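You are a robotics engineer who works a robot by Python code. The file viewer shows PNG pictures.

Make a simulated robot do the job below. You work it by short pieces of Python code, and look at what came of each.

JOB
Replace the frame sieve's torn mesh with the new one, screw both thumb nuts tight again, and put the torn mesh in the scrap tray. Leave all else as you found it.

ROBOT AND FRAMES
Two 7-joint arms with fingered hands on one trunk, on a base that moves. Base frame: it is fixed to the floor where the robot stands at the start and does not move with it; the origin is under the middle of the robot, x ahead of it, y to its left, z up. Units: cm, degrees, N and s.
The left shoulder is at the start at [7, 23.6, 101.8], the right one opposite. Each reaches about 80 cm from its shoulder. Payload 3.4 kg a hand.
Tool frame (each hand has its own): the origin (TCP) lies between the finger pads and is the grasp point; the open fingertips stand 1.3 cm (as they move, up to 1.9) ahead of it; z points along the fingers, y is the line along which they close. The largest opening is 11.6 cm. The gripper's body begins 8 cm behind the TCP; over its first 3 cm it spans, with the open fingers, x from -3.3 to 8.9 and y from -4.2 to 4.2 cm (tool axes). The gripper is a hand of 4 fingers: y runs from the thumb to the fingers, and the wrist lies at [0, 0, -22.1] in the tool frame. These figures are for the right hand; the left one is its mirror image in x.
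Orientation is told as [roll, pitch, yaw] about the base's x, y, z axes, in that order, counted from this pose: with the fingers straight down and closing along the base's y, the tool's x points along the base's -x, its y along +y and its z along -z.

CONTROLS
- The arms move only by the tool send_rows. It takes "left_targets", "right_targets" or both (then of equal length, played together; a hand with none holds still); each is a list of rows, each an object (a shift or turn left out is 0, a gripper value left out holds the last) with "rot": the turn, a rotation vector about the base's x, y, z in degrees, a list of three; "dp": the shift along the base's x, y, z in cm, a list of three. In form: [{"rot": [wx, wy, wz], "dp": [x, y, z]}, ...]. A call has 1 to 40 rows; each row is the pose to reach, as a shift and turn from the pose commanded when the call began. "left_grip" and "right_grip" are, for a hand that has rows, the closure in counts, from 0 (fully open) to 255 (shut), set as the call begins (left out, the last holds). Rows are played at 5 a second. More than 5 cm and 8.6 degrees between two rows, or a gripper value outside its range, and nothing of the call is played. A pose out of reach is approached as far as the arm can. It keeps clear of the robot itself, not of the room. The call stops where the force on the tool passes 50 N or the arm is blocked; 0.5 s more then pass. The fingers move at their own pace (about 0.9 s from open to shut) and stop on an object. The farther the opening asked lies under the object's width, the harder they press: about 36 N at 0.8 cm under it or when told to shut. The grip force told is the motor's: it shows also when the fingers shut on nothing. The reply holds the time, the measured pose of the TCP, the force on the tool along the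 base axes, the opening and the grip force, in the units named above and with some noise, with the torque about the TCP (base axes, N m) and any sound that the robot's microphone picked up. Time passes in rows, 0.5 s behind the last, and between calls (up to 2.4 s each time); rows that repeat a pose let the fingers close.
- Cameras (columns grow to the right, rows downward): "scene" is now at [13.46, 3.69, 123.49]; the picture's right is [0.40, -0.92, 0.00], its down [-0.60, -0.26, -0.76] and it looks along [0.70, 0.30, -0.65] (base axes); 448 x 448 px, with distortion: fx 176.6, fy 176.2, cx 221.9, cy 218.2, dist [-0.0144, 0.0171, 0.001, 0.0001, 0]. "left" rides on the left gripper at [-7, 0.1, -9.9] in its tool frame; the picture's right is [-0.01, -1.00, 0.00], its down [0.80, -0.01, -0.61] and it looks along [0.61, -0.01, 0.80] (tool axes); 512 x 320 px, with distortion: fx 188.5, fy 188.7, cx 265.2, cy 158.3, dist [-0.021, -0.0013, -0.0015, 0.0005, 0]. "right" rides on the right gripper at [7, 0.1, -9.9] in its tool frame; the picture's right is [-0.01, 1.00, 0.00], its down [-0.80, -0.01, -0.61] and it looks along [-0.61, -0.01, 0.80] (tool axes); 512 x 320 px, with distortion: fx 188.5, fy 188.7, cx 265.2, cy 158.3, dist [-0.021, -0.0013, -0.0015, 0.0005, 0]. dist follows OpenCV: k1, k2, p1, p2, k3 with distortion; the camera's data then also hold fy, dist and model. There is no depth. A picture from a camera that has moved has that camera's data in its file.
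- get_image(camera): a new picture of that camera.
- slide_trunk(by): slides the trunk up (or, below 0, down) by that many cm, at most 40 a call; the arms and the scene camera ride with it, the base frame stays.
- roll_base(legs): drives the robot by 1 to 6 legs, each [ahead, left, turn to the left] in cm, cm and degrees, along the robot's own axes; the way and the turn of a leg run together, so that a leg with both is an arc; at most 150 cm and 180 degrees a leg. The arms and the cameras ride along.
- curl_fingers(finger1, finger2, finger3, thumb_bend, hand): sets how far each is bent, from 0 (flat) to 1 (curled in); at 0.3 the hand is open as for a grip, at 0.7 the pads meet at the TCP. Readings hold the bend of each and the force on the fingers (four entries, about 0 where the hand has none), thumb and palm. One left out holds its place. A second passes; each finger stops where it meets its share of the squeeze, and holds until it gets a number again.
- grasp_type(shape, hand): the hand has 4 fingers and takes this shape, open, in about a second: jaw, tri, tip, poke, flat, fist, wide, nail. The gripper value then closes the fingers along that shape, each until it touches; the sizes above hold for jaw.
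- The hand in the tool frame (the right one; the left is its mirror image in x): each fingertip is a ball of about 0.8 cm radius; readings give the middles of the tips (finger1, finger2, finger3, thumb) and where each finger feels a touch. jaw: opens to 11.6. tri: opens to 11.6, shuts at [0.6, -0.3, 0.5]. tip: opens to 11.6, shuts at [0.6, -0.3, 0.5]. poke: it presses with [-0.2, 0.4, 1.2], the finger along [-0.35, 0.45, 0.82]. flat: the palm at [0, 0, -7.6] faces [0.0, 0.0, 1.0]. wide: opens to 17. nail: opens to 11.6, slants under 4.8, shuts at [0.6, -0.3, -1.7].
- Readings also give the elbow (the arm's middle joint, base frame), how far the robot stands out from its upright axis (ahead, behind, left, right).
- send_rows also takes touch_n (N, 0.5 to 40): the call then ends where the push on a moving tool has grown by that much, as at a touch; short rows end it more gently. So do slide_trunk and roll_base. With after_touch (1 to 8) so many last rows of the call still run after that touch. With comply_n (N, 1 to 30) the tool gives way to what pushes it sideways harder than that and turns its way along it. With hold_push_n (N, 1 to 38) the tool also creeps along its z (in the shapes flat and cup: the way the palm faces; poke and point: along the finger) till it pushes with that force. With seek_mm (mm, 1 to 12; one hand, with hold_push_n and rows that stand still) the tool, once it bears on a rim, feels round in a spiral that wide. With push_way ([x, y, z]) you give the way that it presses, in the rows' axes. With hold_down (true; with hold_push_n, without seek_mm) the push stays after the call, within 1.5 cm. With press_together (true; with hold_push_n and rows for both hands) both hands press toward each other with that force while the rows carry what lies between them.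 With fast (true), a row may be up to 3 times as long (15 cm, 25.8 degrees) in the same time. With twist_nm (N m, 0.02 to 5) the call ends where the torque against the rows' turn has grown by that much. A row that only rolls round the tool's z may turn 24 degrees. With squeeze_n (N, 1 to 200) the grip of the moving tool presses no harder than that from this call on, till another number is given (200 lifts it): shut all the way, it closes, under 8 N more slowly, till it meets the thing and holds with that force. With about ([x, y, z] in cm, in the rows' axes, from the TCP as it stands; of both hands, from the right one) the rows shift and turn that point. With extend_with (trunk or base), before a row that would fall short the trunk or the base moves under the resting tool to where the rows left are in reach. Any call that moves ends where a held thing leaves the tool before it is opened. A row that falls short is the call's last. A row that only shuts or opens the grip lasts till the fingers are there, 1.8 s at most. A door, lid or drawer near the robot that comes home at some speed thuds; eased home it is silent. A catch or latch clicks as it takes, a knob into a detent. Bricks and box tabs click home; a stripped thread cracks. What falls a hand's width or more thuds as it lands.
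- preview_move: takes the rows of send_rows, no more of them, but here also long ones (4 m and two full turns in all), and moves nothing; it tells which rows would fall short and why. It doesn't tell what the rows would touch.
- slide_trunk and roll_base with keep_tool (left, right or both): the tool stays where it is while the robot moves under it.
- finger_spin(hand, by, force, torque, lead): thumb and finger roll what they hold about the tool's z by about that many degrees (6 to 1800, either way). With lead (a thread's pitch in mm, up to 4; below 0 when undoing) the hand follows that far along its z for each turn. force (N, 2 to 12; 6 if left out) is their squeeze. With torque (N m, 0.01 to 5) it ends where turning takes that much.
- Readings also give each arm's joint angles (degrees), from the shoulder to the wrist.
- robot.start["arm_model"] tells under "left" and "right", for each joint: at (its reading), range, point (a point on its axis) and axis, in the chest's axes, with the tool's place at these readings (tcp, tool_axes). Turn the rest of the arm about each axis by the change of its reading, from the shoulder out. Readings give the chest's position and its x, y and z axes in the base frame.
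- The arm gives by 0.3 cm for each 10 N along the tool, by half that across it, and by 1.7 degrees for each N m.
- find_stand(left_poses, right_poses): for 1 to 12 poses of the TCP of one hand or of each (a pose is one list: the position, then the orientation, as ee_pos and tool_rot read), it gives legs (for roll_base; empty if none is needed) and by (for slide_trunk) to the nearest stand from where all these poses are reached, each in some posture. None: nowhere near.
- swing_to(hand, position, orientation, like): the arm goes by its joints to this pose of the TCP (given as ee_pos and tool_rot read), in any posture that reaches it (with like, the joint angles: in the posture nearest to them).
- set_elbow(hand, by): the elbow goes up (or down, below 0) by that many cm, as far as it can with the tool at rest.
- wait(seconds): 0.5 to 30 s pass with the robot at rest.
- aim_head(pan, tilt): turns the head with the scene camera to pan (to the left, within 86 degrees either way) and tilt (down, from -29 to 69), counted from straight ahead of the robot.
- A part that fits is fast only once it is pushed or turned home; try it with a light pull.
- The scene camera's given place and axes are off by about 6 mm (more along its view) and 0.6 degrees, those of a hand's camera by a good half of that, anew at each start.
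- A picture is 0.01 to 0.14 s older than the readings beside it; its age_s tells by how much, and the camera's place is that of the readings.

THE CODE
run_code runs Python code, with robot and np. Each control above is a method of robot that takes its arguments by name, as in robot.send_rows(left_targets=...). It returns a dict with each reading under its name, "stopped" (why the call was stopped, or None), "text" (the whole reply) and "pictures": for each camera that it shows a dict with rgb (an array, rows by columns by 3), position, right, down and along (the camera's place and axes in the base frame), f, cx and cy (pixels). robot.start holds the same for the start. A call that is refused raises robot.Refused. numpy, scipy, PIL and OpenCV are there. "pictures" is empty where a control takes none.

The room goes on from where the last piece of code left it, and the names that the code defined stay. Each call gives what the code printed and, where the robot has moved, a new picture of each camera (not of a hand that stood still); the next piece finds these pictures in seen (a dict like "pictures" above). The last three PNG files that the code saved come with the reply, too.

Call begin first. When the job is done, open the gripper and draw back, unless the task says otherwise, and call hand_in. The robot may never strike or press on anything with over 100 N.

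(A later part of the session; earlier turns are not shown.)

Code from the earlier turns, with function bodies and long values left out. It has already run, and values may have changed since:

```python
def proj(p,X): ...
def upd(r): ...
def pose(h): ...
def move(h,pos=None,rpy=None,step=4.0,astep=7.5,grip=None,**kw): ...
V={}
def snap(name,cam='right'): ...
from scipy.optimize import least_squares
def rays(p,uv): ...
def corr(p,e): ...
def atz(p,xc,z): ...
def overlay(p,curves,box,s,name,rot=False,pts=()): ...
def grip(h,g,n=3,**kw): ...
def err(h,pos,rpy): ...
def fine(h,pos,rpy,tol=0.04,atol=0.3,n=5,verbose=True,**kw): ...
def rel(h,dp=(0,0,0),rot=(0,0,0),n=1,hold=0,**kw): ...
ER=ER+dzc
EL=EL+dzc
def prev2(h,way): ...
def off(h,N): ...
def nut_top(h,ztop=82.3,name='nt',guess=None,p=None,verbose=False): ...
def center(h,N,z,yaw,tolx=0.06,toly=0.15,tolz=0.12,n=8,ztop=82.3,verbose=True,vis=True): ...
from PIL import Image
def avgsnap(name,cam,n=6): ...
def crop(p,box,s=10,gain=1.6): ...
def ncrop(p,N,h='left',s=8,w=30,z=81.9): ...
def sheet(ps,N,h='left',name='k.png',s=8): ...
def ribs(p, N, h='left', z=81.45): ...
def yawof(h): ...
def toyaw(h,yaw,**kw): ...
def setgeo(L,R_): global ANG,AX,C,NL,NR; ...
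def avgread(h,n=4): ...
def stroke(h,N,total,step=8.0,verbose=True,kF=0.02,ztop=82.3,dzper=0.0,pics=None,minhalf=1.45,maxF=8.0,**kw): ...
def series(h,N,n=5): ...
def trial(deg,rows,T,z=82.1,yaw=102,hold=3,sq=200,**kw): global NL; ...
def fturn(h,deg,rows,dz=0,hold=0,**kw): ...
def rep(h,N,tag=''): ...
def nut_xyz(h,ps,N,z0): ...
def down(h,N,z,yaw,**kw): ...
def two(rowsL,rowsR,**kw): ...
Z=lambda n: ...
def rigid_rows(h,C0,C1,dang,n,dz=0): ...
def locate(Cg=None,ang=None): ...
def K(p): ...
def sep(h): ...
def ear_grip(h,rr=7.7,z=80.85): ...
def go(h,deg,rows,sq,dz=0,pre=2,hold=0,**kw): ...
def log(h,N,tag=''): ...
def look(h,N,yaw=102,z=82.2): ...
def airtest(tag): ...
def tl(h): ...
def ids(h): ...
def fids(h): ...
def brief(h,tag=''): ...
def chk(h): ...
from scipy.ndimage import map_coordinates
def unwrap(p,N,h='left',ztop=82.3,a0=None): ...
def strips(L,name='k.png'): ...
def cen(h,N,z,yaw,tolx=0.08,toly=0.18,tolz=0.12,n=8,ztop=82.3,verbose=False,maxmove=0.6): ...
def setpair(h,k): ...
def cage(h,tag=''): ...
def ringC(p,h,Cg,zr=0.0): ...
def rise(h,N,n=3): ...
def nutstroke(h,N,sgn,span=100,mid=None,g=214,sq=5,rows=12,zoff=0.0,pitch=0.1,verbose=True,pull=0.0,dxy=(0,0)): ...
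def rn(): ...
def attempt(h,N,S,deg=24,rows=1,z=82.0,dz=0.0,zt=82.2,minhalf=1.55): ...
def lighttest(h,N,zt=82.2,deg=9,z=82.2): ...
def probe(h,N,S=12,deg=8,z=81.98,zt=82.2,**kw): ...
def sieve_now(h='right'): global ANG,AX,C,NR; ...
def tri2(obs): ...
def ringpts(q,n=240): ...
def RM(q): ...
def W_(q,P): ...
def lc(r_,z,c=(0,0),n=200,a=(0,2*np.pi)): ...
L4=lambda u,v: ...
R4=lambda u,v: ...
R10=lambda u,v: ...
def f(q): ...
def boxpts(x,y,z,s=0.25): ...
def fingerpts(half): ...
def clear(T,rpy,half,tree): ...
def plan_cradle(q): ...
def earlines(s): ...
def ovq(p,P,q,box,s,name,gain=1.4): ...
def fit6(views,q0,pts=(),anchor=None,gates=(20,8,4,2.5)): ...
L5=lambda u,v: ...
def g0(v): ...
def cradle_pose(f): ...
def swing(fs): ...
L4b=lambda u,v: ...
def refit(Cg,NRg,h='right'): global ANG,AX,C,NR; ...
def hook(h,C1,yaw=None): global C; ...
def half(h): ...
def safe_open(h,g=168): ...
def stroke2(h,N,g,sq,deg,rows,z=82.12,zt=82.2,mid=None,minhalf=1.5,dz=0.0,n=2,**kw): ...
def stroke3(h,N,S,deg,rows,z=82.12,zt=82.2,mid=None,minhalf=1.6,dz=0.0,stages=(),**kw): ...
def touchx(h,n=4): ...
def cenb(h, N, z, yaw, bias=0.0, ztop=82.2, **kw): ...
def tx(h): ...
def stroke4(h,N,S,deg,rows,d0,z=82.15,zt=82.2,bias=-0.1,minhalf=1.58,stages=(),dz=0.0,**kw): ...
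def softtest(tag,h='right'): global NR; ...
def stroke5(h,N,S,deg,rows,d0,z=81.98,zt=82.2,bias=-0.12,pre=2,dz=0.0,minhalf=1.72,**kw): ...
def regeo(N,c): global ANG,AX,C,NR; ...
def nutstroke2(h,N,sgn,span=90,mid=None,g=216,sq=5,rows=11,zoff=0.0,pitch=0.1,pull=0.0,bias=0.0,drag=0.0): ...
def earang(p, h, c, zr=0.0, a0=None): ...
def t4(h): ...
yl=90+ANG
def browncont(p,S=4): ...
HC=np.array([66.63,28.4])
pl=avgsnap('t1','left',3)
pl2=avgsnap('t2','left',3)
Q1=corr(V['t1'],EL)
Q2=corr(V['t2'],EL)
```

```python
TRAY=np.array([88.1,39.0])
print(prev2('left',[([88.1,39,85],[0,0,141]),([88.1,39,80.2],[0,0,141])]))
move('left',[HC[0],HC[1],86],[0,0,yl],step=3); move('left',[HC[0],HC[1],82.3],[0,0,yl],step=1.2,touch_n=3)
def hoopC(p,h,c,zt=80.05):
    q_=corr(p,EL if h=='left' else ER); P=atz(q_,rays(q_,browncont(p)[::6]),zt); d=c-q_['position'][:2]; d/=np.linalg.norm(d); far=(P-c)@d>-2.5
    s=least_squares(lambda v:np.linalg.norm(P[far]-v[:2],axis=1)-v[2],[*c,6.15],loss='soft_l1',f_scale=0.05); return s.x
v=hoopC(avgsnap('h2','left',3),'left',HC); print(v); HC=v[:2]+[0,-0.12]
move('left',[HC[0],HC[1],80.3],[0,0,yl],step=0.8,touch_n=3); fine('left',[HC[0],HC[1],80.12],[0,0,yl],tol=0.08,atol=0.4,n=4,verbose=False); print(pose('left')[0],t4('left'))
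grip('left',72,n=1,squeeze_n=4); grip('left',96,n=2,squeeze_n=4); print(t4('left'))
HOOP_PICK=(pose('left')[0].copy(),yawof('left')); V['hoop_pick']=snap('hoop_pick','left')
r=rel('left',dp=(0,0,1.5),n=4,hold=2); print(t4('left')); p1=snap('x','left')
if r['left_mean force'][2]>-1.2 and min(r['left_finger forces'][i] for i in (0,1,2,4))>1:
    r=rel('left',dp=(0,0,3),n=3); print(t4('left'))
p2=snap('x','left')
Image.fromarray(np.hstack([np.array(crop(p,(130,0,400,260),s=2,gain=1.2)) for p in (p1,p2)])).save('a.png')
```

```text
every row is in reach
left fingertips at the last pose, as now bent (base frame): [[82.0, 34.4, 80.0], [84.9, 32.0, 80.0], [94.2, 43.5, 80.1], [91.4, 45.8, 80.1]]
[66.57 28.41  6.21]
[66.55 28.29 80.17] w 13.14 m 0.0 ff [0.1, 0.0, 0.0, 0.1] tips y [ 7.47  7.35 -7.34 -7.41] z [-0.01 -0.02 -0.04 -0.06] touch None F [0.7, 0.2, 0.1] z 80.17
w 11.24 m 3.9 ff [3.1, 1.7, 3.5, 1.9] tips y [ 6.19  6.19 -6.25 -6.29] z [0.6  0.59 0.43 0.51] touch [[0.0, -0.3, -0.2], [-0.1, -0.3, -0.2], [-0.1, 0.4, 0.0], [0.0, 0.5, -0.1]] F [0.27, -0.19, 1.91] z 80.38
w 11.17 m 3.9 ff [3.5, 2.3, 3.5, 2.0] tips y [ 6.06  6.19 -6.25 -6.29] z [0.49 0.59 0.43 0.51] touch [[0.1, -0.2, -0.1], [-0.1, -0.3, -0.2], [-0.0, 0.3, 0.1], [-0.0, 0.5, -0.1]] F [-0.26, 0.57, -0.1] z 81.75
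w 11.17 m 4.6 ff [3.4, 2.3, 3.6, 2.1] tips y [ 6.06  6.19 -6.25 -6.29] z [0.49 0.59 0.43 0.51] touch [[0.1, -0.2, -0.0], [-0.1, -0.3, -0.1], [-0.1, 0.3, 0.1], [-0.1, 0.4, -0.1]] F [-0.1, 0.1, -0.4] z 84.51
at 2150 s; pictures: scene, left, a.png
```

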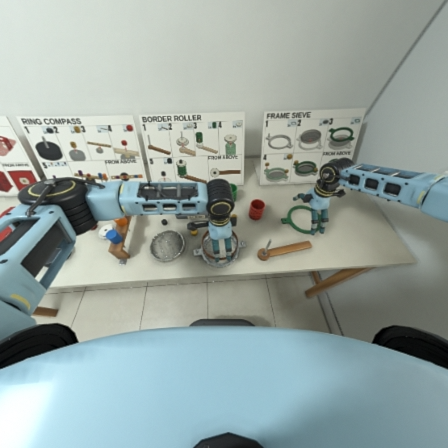

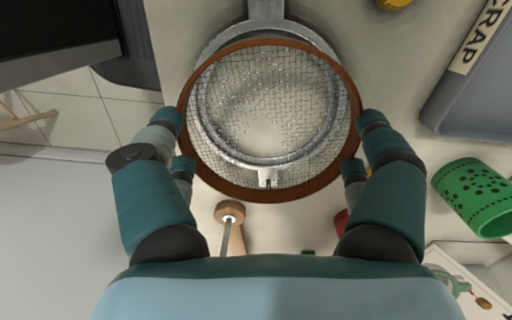

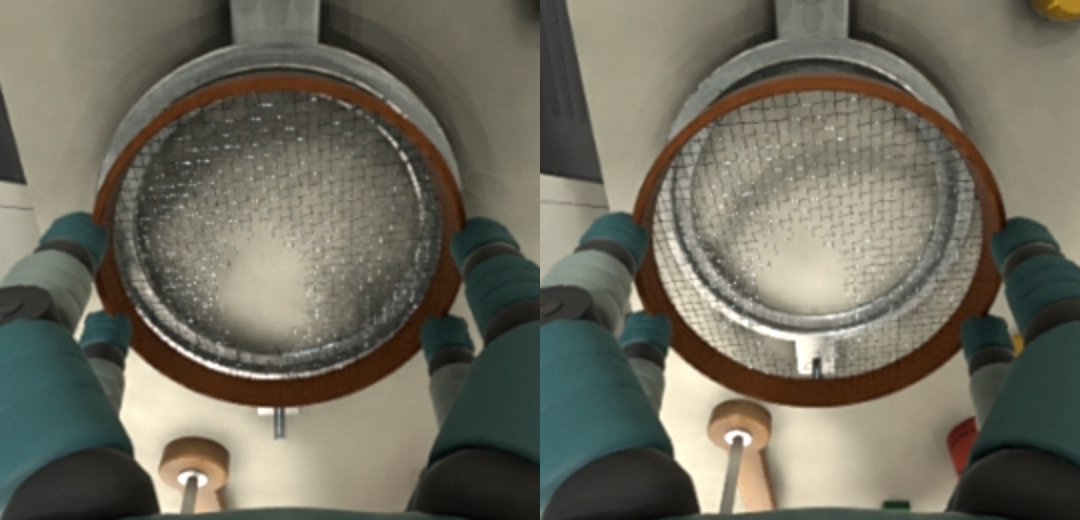

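```python
r=move('left',[TRAY[0],TRAY[1],85],[0,0,141],step=2.2,astep=5); print(t4('left'))
p1=snap('x','left'); Q=corr(p1,EL)
crop(p1,(60,0,470,280),s=2,gain=1.2).save('a.png')
if min(r['left_finger forces'][i] for i in (0,1,2,4))>0.5 and not r['stopped']:
    r=move('left',[TRAY[0],TRAY[1],81.0],[0,0,141],step=0.8,touch_n=2); print(t4('left'))
    for k in range(4):
        if r['stopped']: break
        r=rel('left',dp=(0,0,-0.25),n=1,hold=2); print(t4('left'))
        if r['left_mean force'][2]>0.5: break
crop(snap('x','left'),(60,0,470,280),s=2,gain=1.3).save('b.png')
```

```text
w 11.3 m 4.2 ff [3.6, 2.0, 3.8, 1.6] tips y [ 6.06  6.19 -6.25 -6.26] z [0.49 0.59 0.43 0.5 ] touch [[0.1, -0.3, -0.1], [-0.1, -0.4, -0.1], [-0.0, 0.4, 0.1], [0.1, 0.4, 0.1]] F [-0.2, -0.1, 0.2] z 85.26
w 11.15 m 3.9 ff [3.8, 1.6, 3.7, 1.7] tips y [ 6.06  6.19 -6.25 -6.31] z [0.49 0.59 0.43 0.48] touch [[0.1, -0.3, -0.0], [-0.1, -0.3, -0.1], [-0.0, 0.3, 0.1], [0.1, 0.5, -0.1]] F [0.0, -0.4, 0.8] z 80.91
w 11.15 m 4.2 ff [3.8, 1.6, 3.7, 1.7] tips y [ 6.06  6.19 -6.25 -6.31] z [0.49 0.59 0.43 0.48] touch [[0.0, -0.3, -0.0], [-0.1, -0.4, -0.1], [-0.0, 0.3, 0.1], [-0.1, 0.4, -0.1]] F [-0.13, -0.18, -0.7] z 80.68
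w 11.15 m 3.7 ff [3.8, 1.6, 3.7, 1.6] tips y [ 6.06  6.19 -6.25 -6.31] z [0.49 0.59 0.43 0.48] touch [[0.1, -0.3, -0.0], [-0.1, -0.4, -0.1], [-0.1, 0.3, -0.0], [0.0, 0.4, -0.1]] F [-0.13, 0.3, 0.61] z 80.33
at 2159 s; pictures: scene, left, a.png, b.png
```

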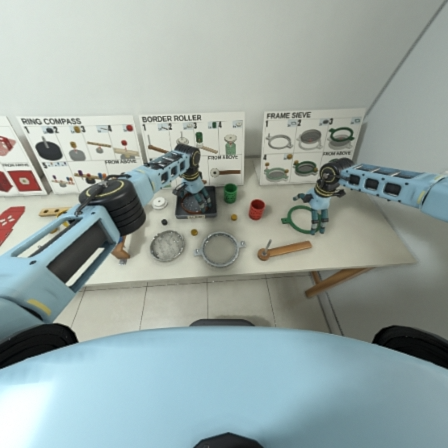

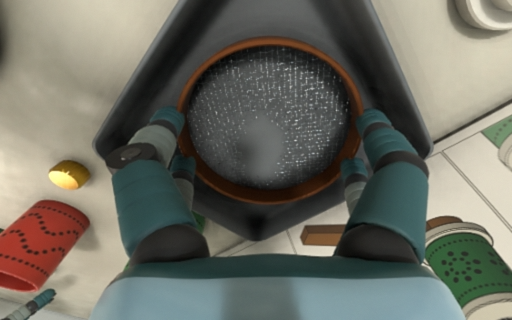

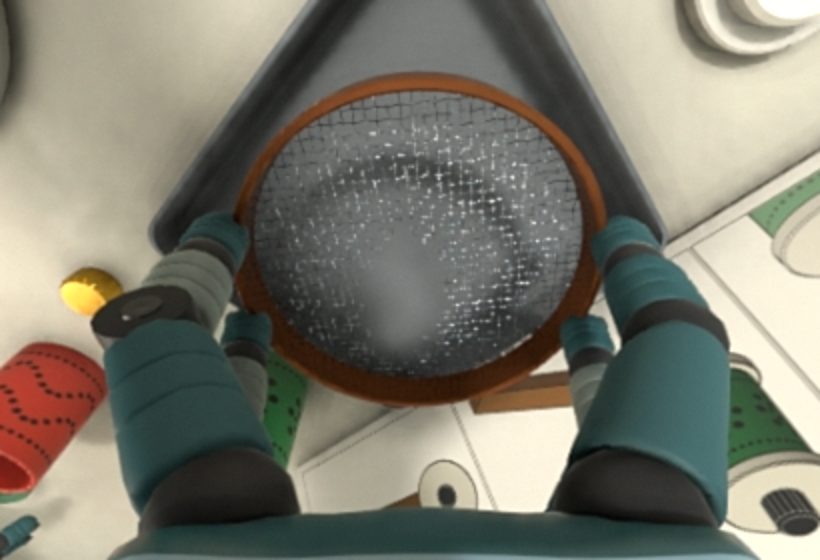

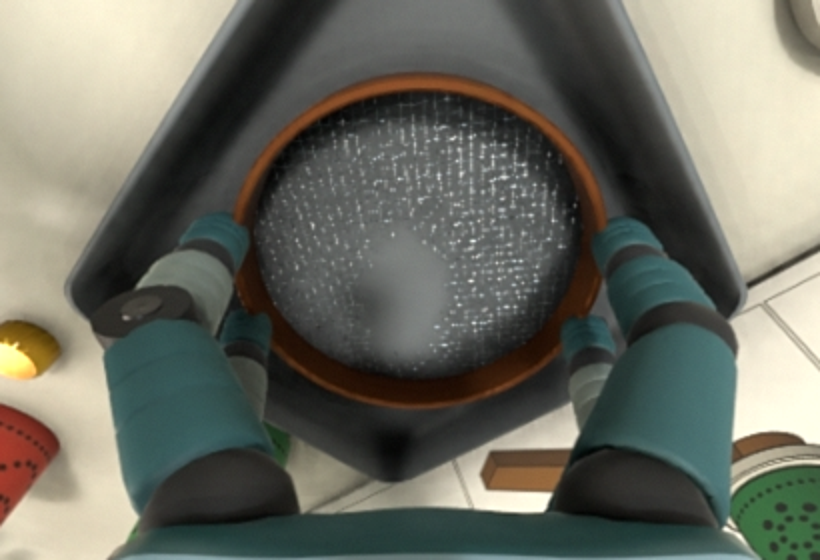

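```python
grip('left',66,n=2,squeeze_n=4); print(t4('left'))
r=rel('left',dp=(0,0,1.5),n=3,touch_n=3); print(t4('left')); r=rel('left',dp=(0,0,5),n=3)
crop(snap('x','left'),(60,0,470,280),s=2,gain=1.3).save('c.png')
move('left',[HC[0],HC[1]+1,87],[0,0,yl],step=3); grip('left',50,n=1); move('left',[HC[0],HC[1],83],[0,0,yl],step=1.5)
pb=avgsnap('b1','left',6); crop(pb,(130,0,400,250),s=4,gain=1.2).save('a.png')
move('left',[67,40,86],[0,0,yl],step=3); move('left',[67.5,47.2,83],[0,0,yl],step=2)
pn=avgsnap('n1','left',6); crop(pn,(130,0,400,250),s=4,gain=1.2).save('b.png')
```

```text
w 12.57 m 0.1 ff [0.0, 0.0, 0.0, 0.0] tips y [ 6.97  7.06 -7.08 -7.03] z [0.3  0.19 0.25 0.2 ] touch None F [-0.1, 0.05, 0.45] z 80.30
w 12.51 m 0.2 ff [0.0, 0.1, 0.0, 0.0] tips y [ 7.11  7.06 -7.08 -7.03] z [0.17 0.19 0.25 0.2 ] touch None F [0.4, 0.6, 0.4] z 82.03
at 2170 s; pictures: scene, left, c.png, a.png, b.png
```

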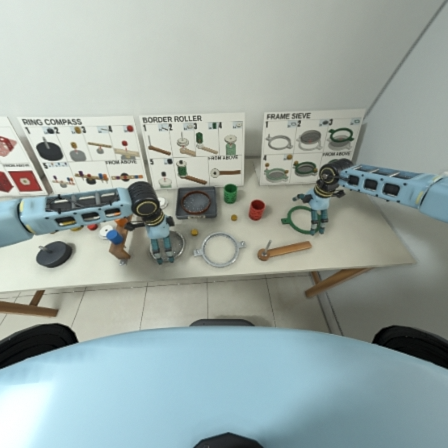

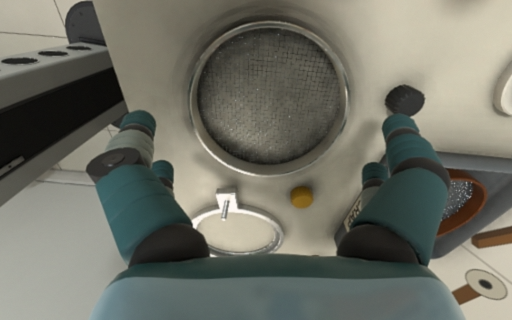

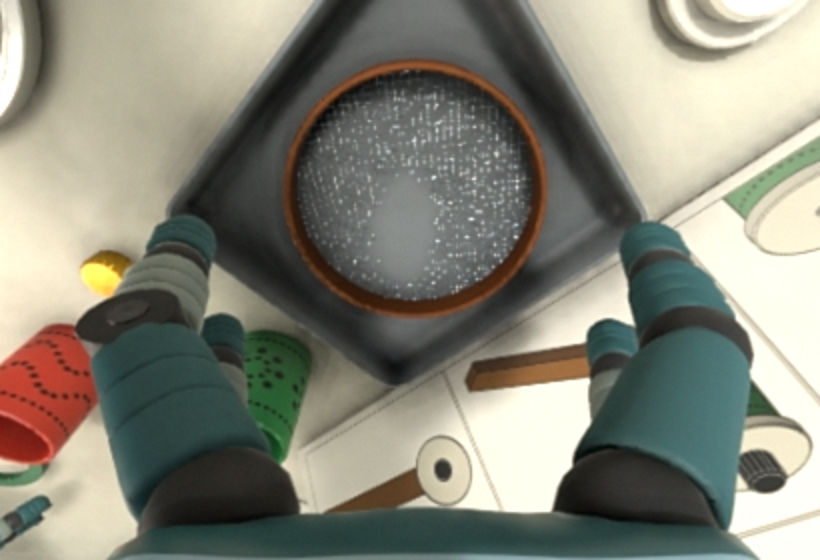

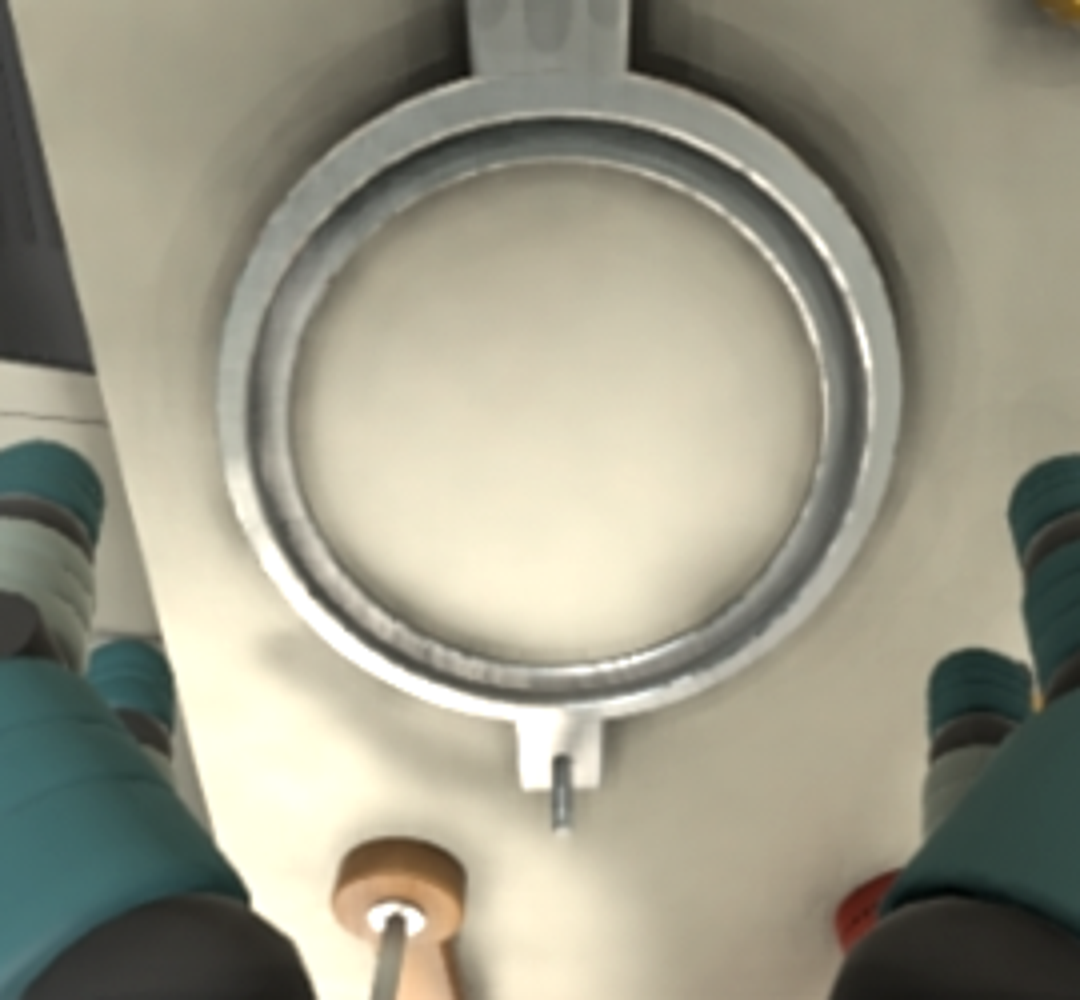

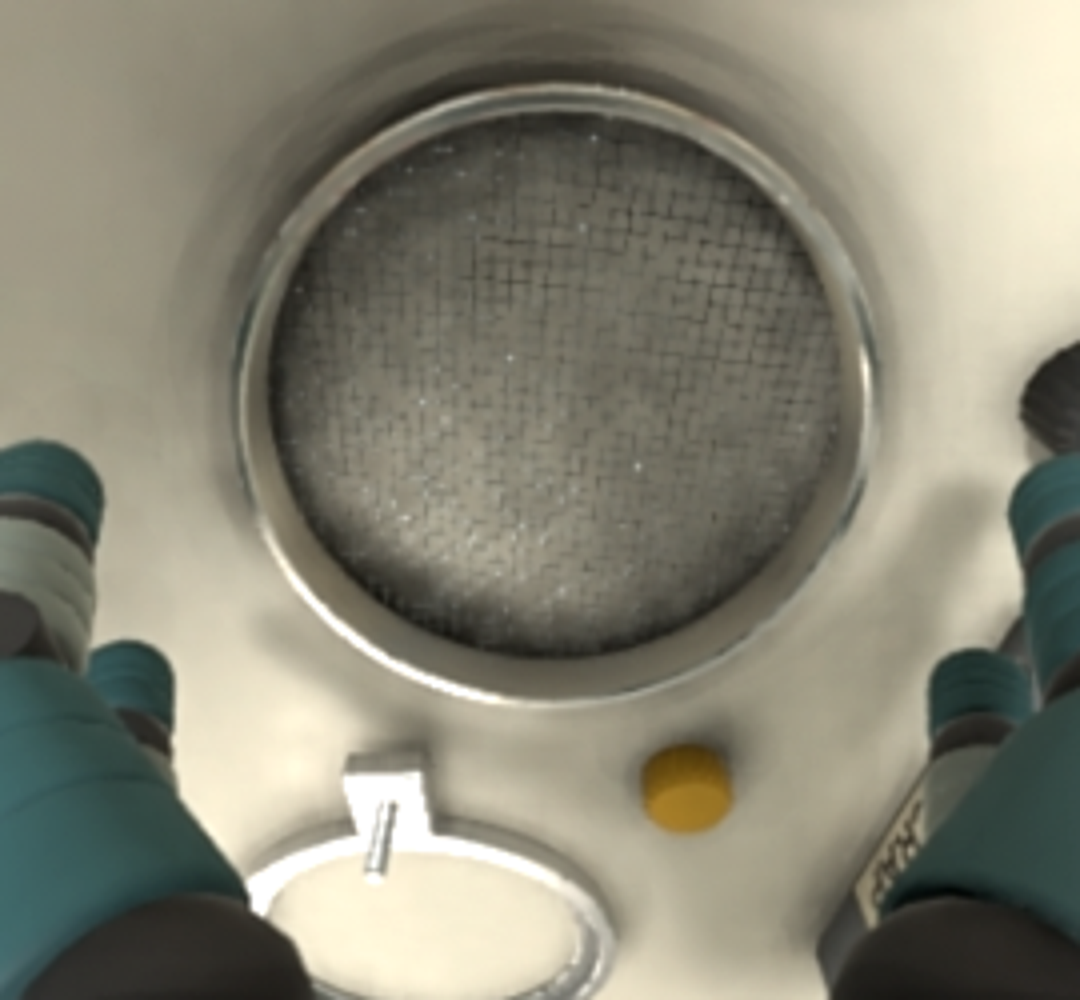

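```python
def circ_pts(p,h,pts,z,box=(130,0),s=4):
    q_=corr(p,EL if h=='left' else ER); uv=(np.array(pts,float)+0.5)/s-0.5+box; P=atz(q_,rays(q_,uv),z)
    f=least_squares(lambda v:np.linalg.norm(P-v[:2],axis=1)-v[2],[*P.mean(0),6.0]); return f.x,np.abs(f.fun).max()
def circ_ref(p,h,v,z,sign,w=0.25,fixr=False,mask=None,verbose=True):
    q_=corr(p,EL if h=='left' else ER); im=p['rgb'].astype(float).mean(2); a=np.linspace(0,2*np.pi,120,endpoint=False); v=np.array(v,float)
    if mask is not None: a=a[mask(a)]
    for it in range(3):
        dr=np.linspace(-w,w,41); X=np.stack([v[0]+(v[2]+dr[None])*np.cos(a)[:,None],v[1]+(v[2]+dr[None])*np.sin(a)[:,None],np.full((len(a),len(dr)),z)],-1)
        u=proj(q_,X.reshape(-1,3)); I=map_coordinates(im,[u[:,1],u[:,0]],order=3).reshape(len(a),-1); G=np.gradient(I,axis=1); G=np.abs(G) if sign==0 else sign*G
        k=G.argmax(1); st=G.max(1); ok=(k>1)&(k<39)&(st>0.4*np.median(st)); P=np.c_[v[0]+(v[2]+dr[k])*np.cos(a),v[1]+(v[2]+dr[k])*np.sin(a)][ok]
        f=least_squares(lambda x:np.linalg.norm(P-x[:2],axis=1)-(v[2] if fixr else x[2]),v,loss='cauchy',f_scale=0.04); v=f.x
    if verbose: print('circle',v.round(2),ok.sum(),np.median(np.abs(f.fun)).round(3))
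    return v
vb,e=circ_pts(V['b1'],'left',[(247,400),(868,400),(560,113),(560,697),(350,185),(770,195),(330,595),(780,600)],78.85); print(vb,e)
vb=circ_ref(V['b1'],'left',vb,78.85,1,w=0.2)
vo,e=circ_pts(V['b1'],'left',[(218,400),(902,400),(450,84),(670,84),(430,700),(700,692),(300,195),(820,195)],78.85); print(vo,e)
vo=circ_ref(V['b1'],'left',vo,78.85,0,w=0.15)
vn,e=circ_pts(V['n1'],'left',[(238,400),(876,400),(560,84),(550,708),(330,175),(790,185),(320,620),(780,620)],79.7); print(vn,e)
vn=circ_ref(V['n1'],'left',vn,79.7,0,w=0.12)
print(hoopC(V['hoop_pre'],'left',HC),HOOP_PICK)
overlay(corr(V['b1'],EL),[np.c_[vb[:2]+lc(vb[2],0)[:,:2],np.full(200,78.85)],np.c_[vo[:2]+lc(vo[2],0)[:,:2],np.full(200,78.85)]],(160,0,370,220),4,'a.png')
overlay(corr(V['n1'],EL),[np.c_[vn[:2]+lc(vn[2],0)[:,:2],np.full(200,79.7)]],(160,0,370,220),4,'b.png')
```

```text
[66.64 28.62  6.28] 0.12442172443609678
circle [66.64 28.4   6.41] 118 0.012
[66.71 28.39  7.01] 0.10363322940450459
circle [66.66 28.44  7.03] 104 0.016
[67.79 47.87  6.2 ] 0.16059043030553877
circle [67.78 47.92  6.22] 86 0.022
[66.57 28.45  6.23] (array([66.59, 28.33, 80.38]), 99.6)
at 2170 s; pictures: a.png, b.png
```

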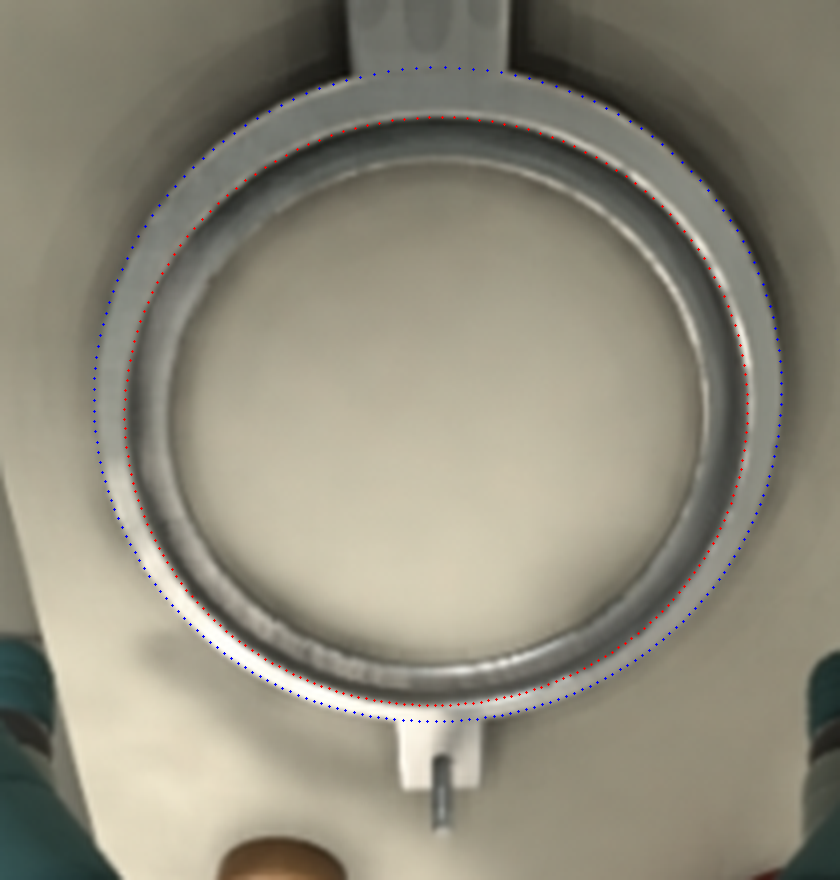

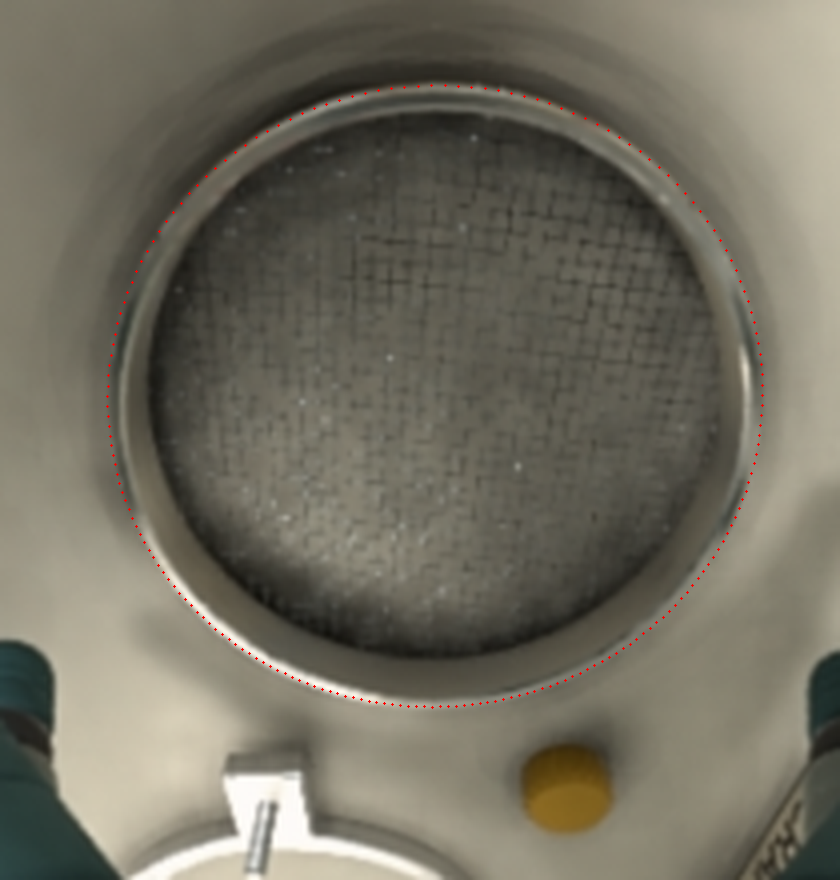

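```python
Qn=corr(V['n1'],EL); print('black nut',atz(Qn,rays(Qn,np.array([[405.,101]])),79.3))
BCEN=np.array([66.65,28.42]); NH=vn[:2]+[0,-0.1]; yh=86
grip('left',58,n=1,squeeze_n=4)
move('left',[NH[0],NH[1],82],[0,0,yh],step=1,astep=5); move('left',[NH[0],NH[1],80.0],[0,0,yh],step=0.8,touch_n=3); fine('left',[NH[0],NH[1],79.82],[0,0,yh],tol=0.08,atol=0.4,n=4,verbose=False); print(pose('left')[0],t4('left'))
p=avgsnap('n2','left',4); v=circ_ref(p,'left',vn,79.7,0,w=0.15)
grip('left',72,n=1,squeeze_n=4); grip('left',94,n=2,squeeze_n=4); print(t4('left'))
p=avgsnap('n3','left',4); v=circ_ref(p,'left',v,79.7,0,w=0.15); NPICK=(pose('left')[0].copy(),v.copy()); print(NPICK)
r=rel('left',dp=(0,0,1.2),n=3,hold=2); print(t4('left'))
if min(r['left_finger forces'][i] for i in (0,1,2,4))>0.7:
    r=rel('left',dp=(0,0,3.3),n=3); print(t4('left'))
    r=move('left',[BCEN[0],BCEN[1],84.3],[0,0,yh],step=2.5); print(t4('left'))
p=avgsnap('n4','left',4); crop(p,(130,0,400,250),s=4,gain=1.2).save('a.png')
```

```text
black nut [[77.9  51.07]]
[67.73 47.85 79.77] w 13.15 m 0.0 ff [0.0, 0.0, 0.0, 0.0] tips y [ 7.34  7.3  -7.32 -7.42] z [ 0.   -0.1   0.02 -0.01] touch None F [0.1, -0.4, -0.1] z 79.77
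circle [67.63 47.96  6.2 ] 97 0.024
w 11.32 m 3.8 ff [4.3, 4.3, 4.1, 4.8] tips y [ 6.6   6.62 -6.65 -6.49] z [0.37 0.35 0.37 0.33] touch [[0.2, -0.7, -0.2], [-0.1, -0.6, -0.1], [-0.1, 0.8, -0.0], [0.2, 0.5, -0.0]] F [0.12, 0.04, 0.37] z 79.82
circle [67.85 48.    6.19] 105 0.028
(array([67.75, 47.85, 79.82]), array([67.85, 48.  ,  6.19]))
w 11.33 m 4.1 ff [4.5, 4.6, 4.1, 4.7] tips y [ 6.6   6.62 -6.5  -6.49] z [0.37 0.35 0.43 0.48] touch [[0.1, -0.6, -0.1], [-0.2, -0.5, -0.2], [-0.3, 0.7, -0.1], [0.1, 0.7, -0.3]] F [0.07, -0.43, -0.37] z 81.11
w 11.31 m 4.1 ff [4.3, 4.5, 4.1, 4.7] tips y [ 6.6   6.62 -6.5  -6.49] z [0.37 0.35 0.43 0.48] touch [[0.2, -0.8, 0.0], [-0.1, -0.6, -0.2], [-0.2, 0.6, -0.1], [0.3, 0.7, -0.3]] F [0.0, 0.4, 0.1] z 84.37
w 11.4 m 4.2 ff [4.1, 4.6, 3.5, 5.2] tips y [ 6.47  6.62 -6.6  -6.49] z [0.55 0.48 0.5  0.48] touch [[0.3, -0.6, -0.3], [-0.2, -0.8, -0.2], [-0.2, 0.8, -0.1], [0.3, 0.7, -0.2]] F [0.0, -0.4, -0.8] z 84.34
at 2181 s; pictures: scene, left, a.png
```

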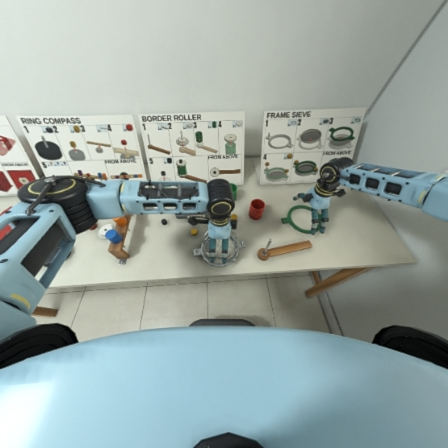

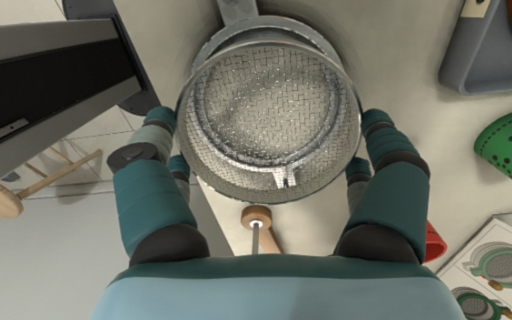

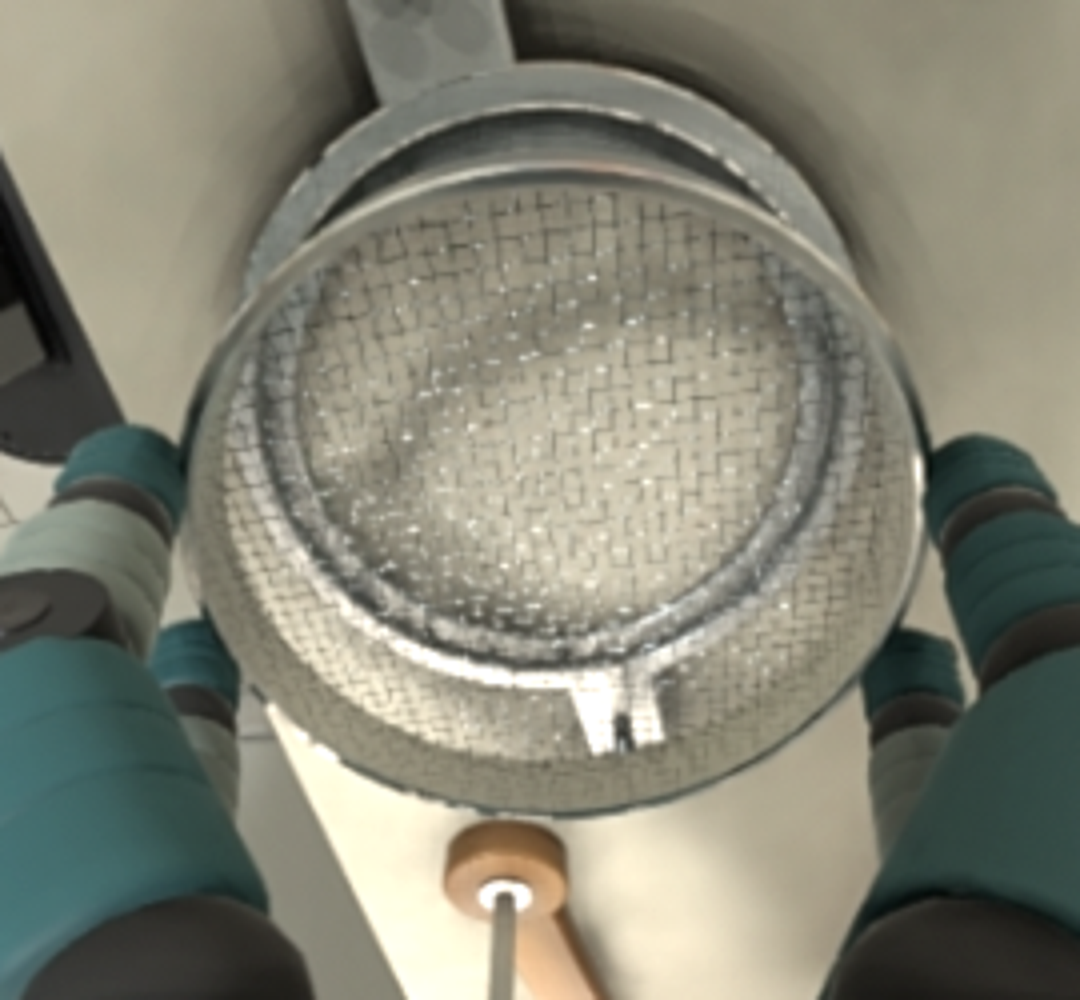

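```python
T=BCEN-(NPICK[1][:2]-NPICK[0][:2])
move('left',[T[0],T[1],81.2],[0,0,yh],step=1.0,touch_n=3); fine('left',[T[0],T[1],81.0],[0,0,yh],tol=0.07,atol=0.4,n=4,verbose=False); print(pose('left')[0],T)
for z in (80.7,80.45,80.25,80.05,79.9):
    dp,rv=err('left',[T[0],T[1],z],[0,0,yh]); r=upd(robot.send_rows(left_targets=[{'dp':dp.tolist()}]*3)); print(r['left_ee_pos'],t4('left'))
    if r['left_mean force'][2]>0.8: break
p=avgsnap('n5','left',4); crop(p,(130,0,400,250),s=4,gain=1.2).save('a.png')
```

```text
[66.51 28.3  81.02] [66.55 28.27]
[66.53, 28.32, 80.75] w 11.33 m 3.7 ff [4.2, 4.6, 3.9, 5.5] tips y [ 6.47  6.57 -6.64 -6.56] z [0.55 0.35 0.42 0.49] touch [[0.2, -0.5, -0.2], [-0.2, -0.7, -0.1], [-0.2, 0.7, -0.1], [0.1, 0.6, -0.1]] F [-0.14, 0.28, 0.3] z 80.75
[66.4, 28.29, 80.68] w 11.33 m 4.2 ff [4.3, 4.6, 3.7, 5.1] tips y [ 6.47  6.57 -6.64 -6.56] z [0.55 0.35 0.42 0.49] touch [[0.2, -0.6, -0.2], [-0.2, -0.6, -0.2], [-0.2, 0.7, -0.2], [0.2, 0.7, -0.1]] F [0.7, 1.64, 3.45] z 80.68
at 2185 s; pictures: scene, left, a.png
```

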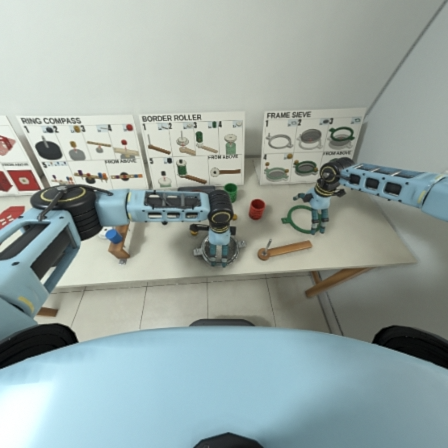

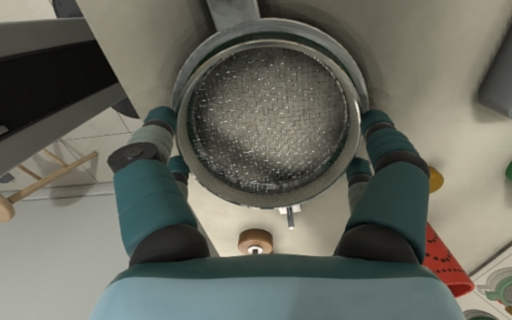

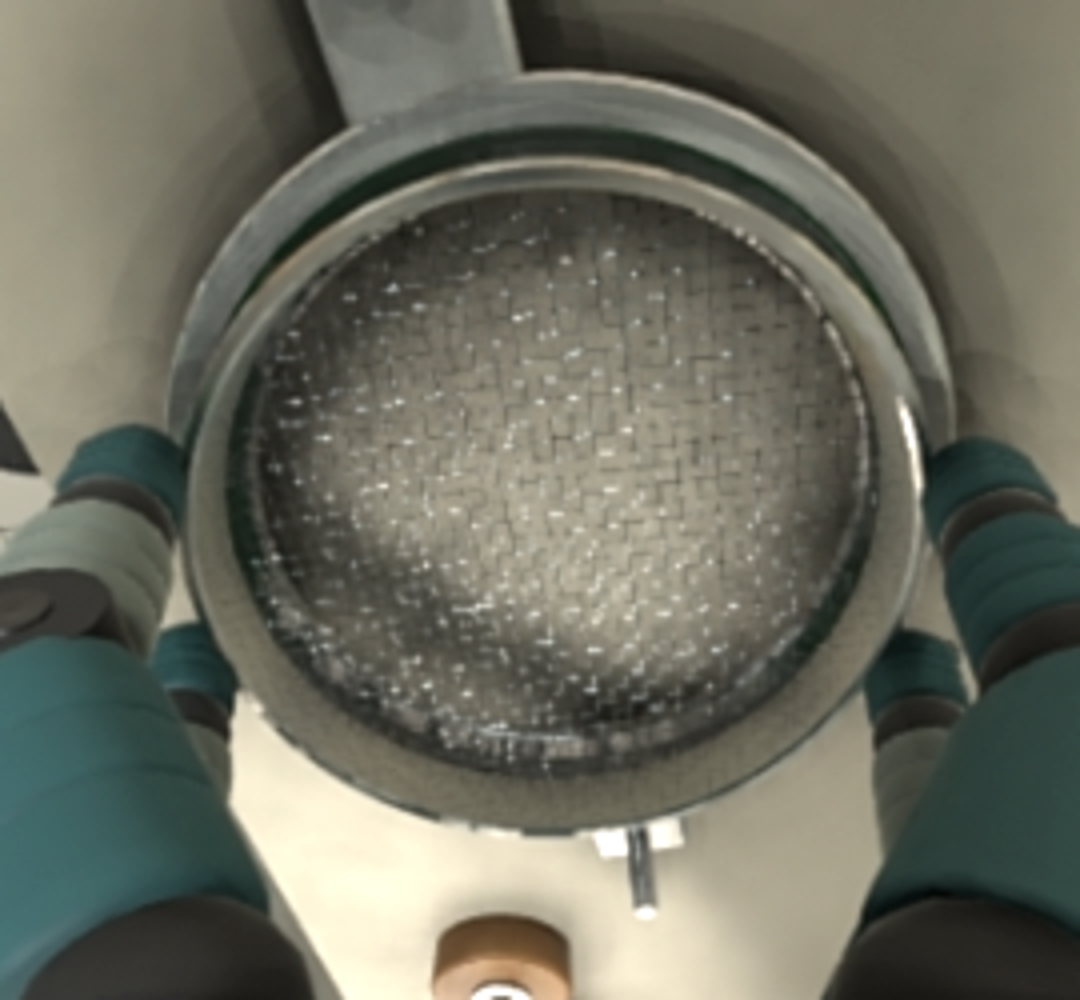

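```python
T=T+[0.12,0.32]
rel('left',dp=(0,0,0.4),n=1); fine('left',[T[0],T[1],80.95],[0,0,yh],tol=0.07,atol=0.4,n=3,verbose=False); print(pose('left')[0],T)
for z in (80.7,80.5,80.3,80.1,79.95):
    dp,rv=err('left',[T[0],T[1],z],[0,0,yh]); r=upd(robot.send_rows(left_targets=[{'dp':dp.tolist()}]*3)); print(r['left_ee_pos'],t4('left'))
    if r['left_mean force'][2]>1.2: break
p=avgsnap('n5','left',4); crop(p,(130,0,400,250),s=4,gain=1.2).save('a.png')
```

```text
[66.62 28.61 81.01] [66.67 28.59]
[66.79, 28.64, 80.46] w 11.29 m 4.3 ff [4.2, 5.3, 3.8, 5.8] tips y [ 6.47  6.52 -6.64 -6.56] z [0.55 0.45 0.42 0.49] touch [[0.2, -0.6, -0.3], [-0.2, -0.6, -0.2], [-0.2, 0.6, -0.2], [0.0, 0.6, -0.1]] F [-0.16, -0.38, -0.75] z 80.46
[66.54, 28.68, 80.65] w 11.25 m 4.3 ff [4.1, 5.8, 4.0, 6.0] tips y [ 6.44  6.52 -6.64 -6.45] z [0.39 0.45 0.42 0.4 ] touch [[0.2, -0.6, -0.1], [-0.2, -0.6, -0.3], [-0.2, 0.6, -0.1], [0.1, 0.5, -0.0]] F [0.15, 0.0, -0.43] z 80.65
[66.66, 28.44, 80.44] w 11.25 m 3.9 ff [4.1, 5.7, 3.6, 5.9] tips y [ 6.44  6.52 -6.64 -6.45] z [0.39 0.45 0.42 0.4 ] touch [[0.1, -0.5, -0.2], [-0.3, -0.6, -0.3], [-0.2, 0.7, -0.1], [0.2, 0.6, -0.0]] F [-0.07, 0.25, 0.66] z 80.44
[66.77, 28.55, 80.2] w 11.24 m 3.8 ff [4.1, 5.8, 4.1, 5.9] tips y [ 6.44  6.52 -6.64 -6.45] z [0.39 0.45 0.42 0.4 ] touch [[0.1, -0.5, -0.2], [-0.2, -0.6, -0.3], [-0.2, 0.6, -0.1], [0.1, 0.5, -0.2]] F [-0.11, -1.9, 5.77] z 80.20
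at 2191 s; pictures: scene, left, a.png
```

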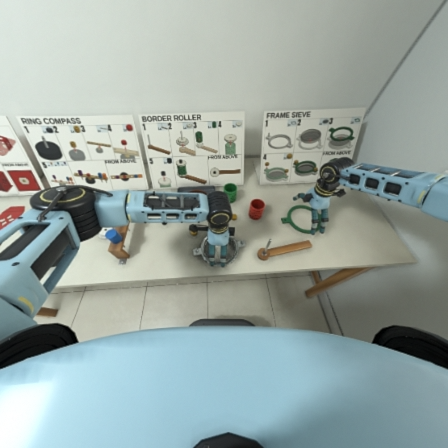

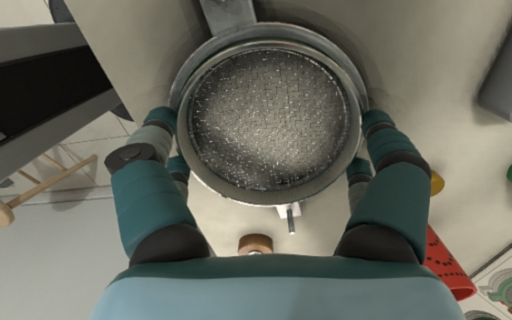

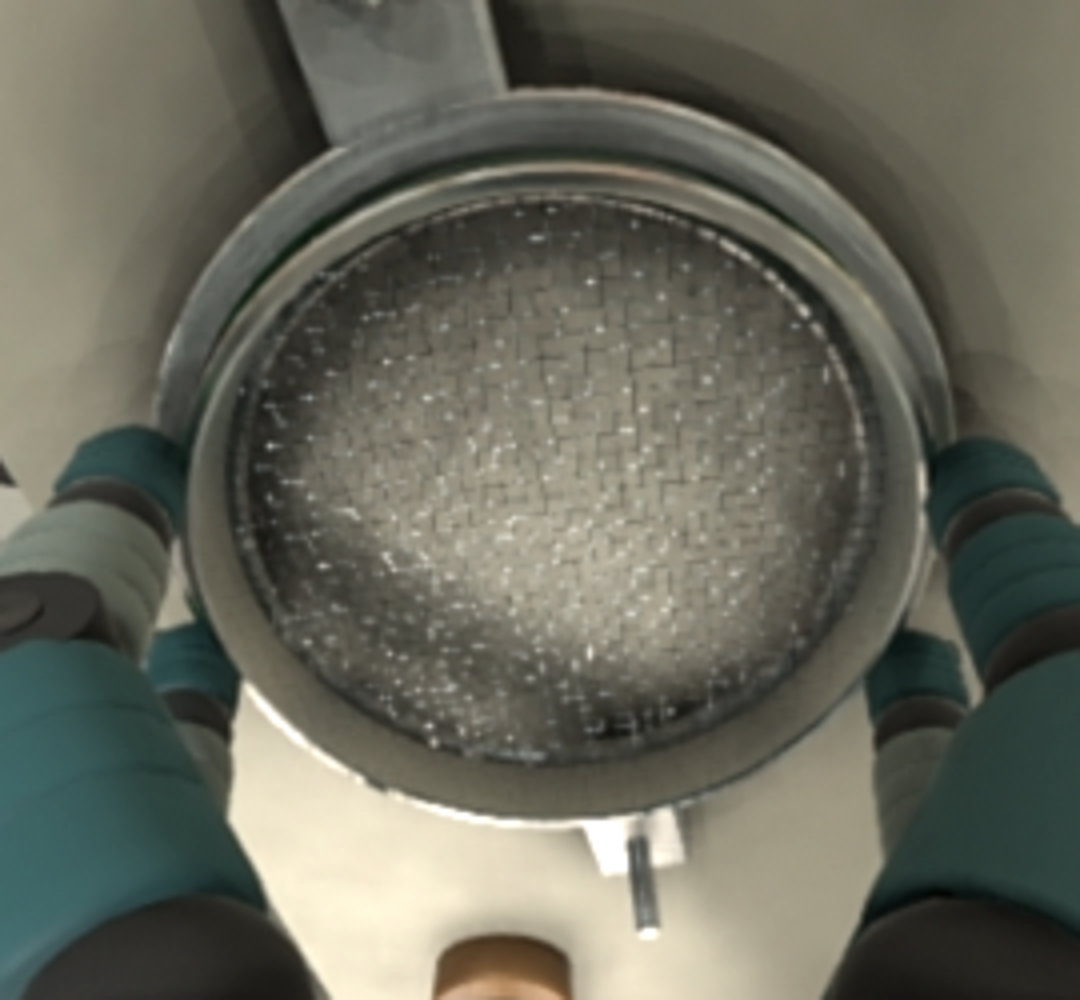

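```python
rel('left',dp=(0,0,0.12),n=1); grip('left',56,n=2,squeeze_n=4); print(t4('left'))
rel('left',dp=(0,0,2.0),n=2); move('left',[66.6,28.3,82.3],[0,0,yl],step=1)
pa=avgsnap('s1','left',5)
va=circ_ref(pa,'left',[66.62,28.5,6.22],80.05,0,w=0.15); vo2=circ_ref(pa,'left',vo,78.85,0,w=0.2,mask=lambda a:np.sin(a)>0.1)
move('left',[67,39,84.5],[0,0,yl],step=2); pb=avgsnap('s2','left',5)
move('left',[72,33,86],[0,0,40],step=2); pc=avgsnap('s3','left',5)
for nm,p in (('a.png',pa),('b.png',pb),('c.png',pc)):
    Q=corr(p,EL); u=proj(Q,np.array([[*va[:2],79.5]]))[0]; b=(int(u[0]-110),max(0,int(u[1]-95)),int(u[0]+110),max(0,int(u[1]-95))+190)
    overlay(Q,[np.c_[va[:2]+lc(6.2,0,n=90)[:,:2],np.full(90,80.05)],np.c_[vo2[:2]+lc(7.03,0,n=90)[:,:2],np.full(90,78.85)]],b,5,nm)
```

```text
w 13.21 m 0.1 ff [0.1, 0.0, 0.0, 0.0] tips y [ 7.44  7.38 -7.48 -7.42] z [ 0.06 -0.03  0.04 -0.04] touch None F [-0.11, -0.16, 0.04] z 80.30
circle [66.63 28.58  6.22] 102 0.031
circle [66.68 28.39  7.06] 47 0.011
at 2198 s; pictures: scene, left, a.png, b.png, c.png
```

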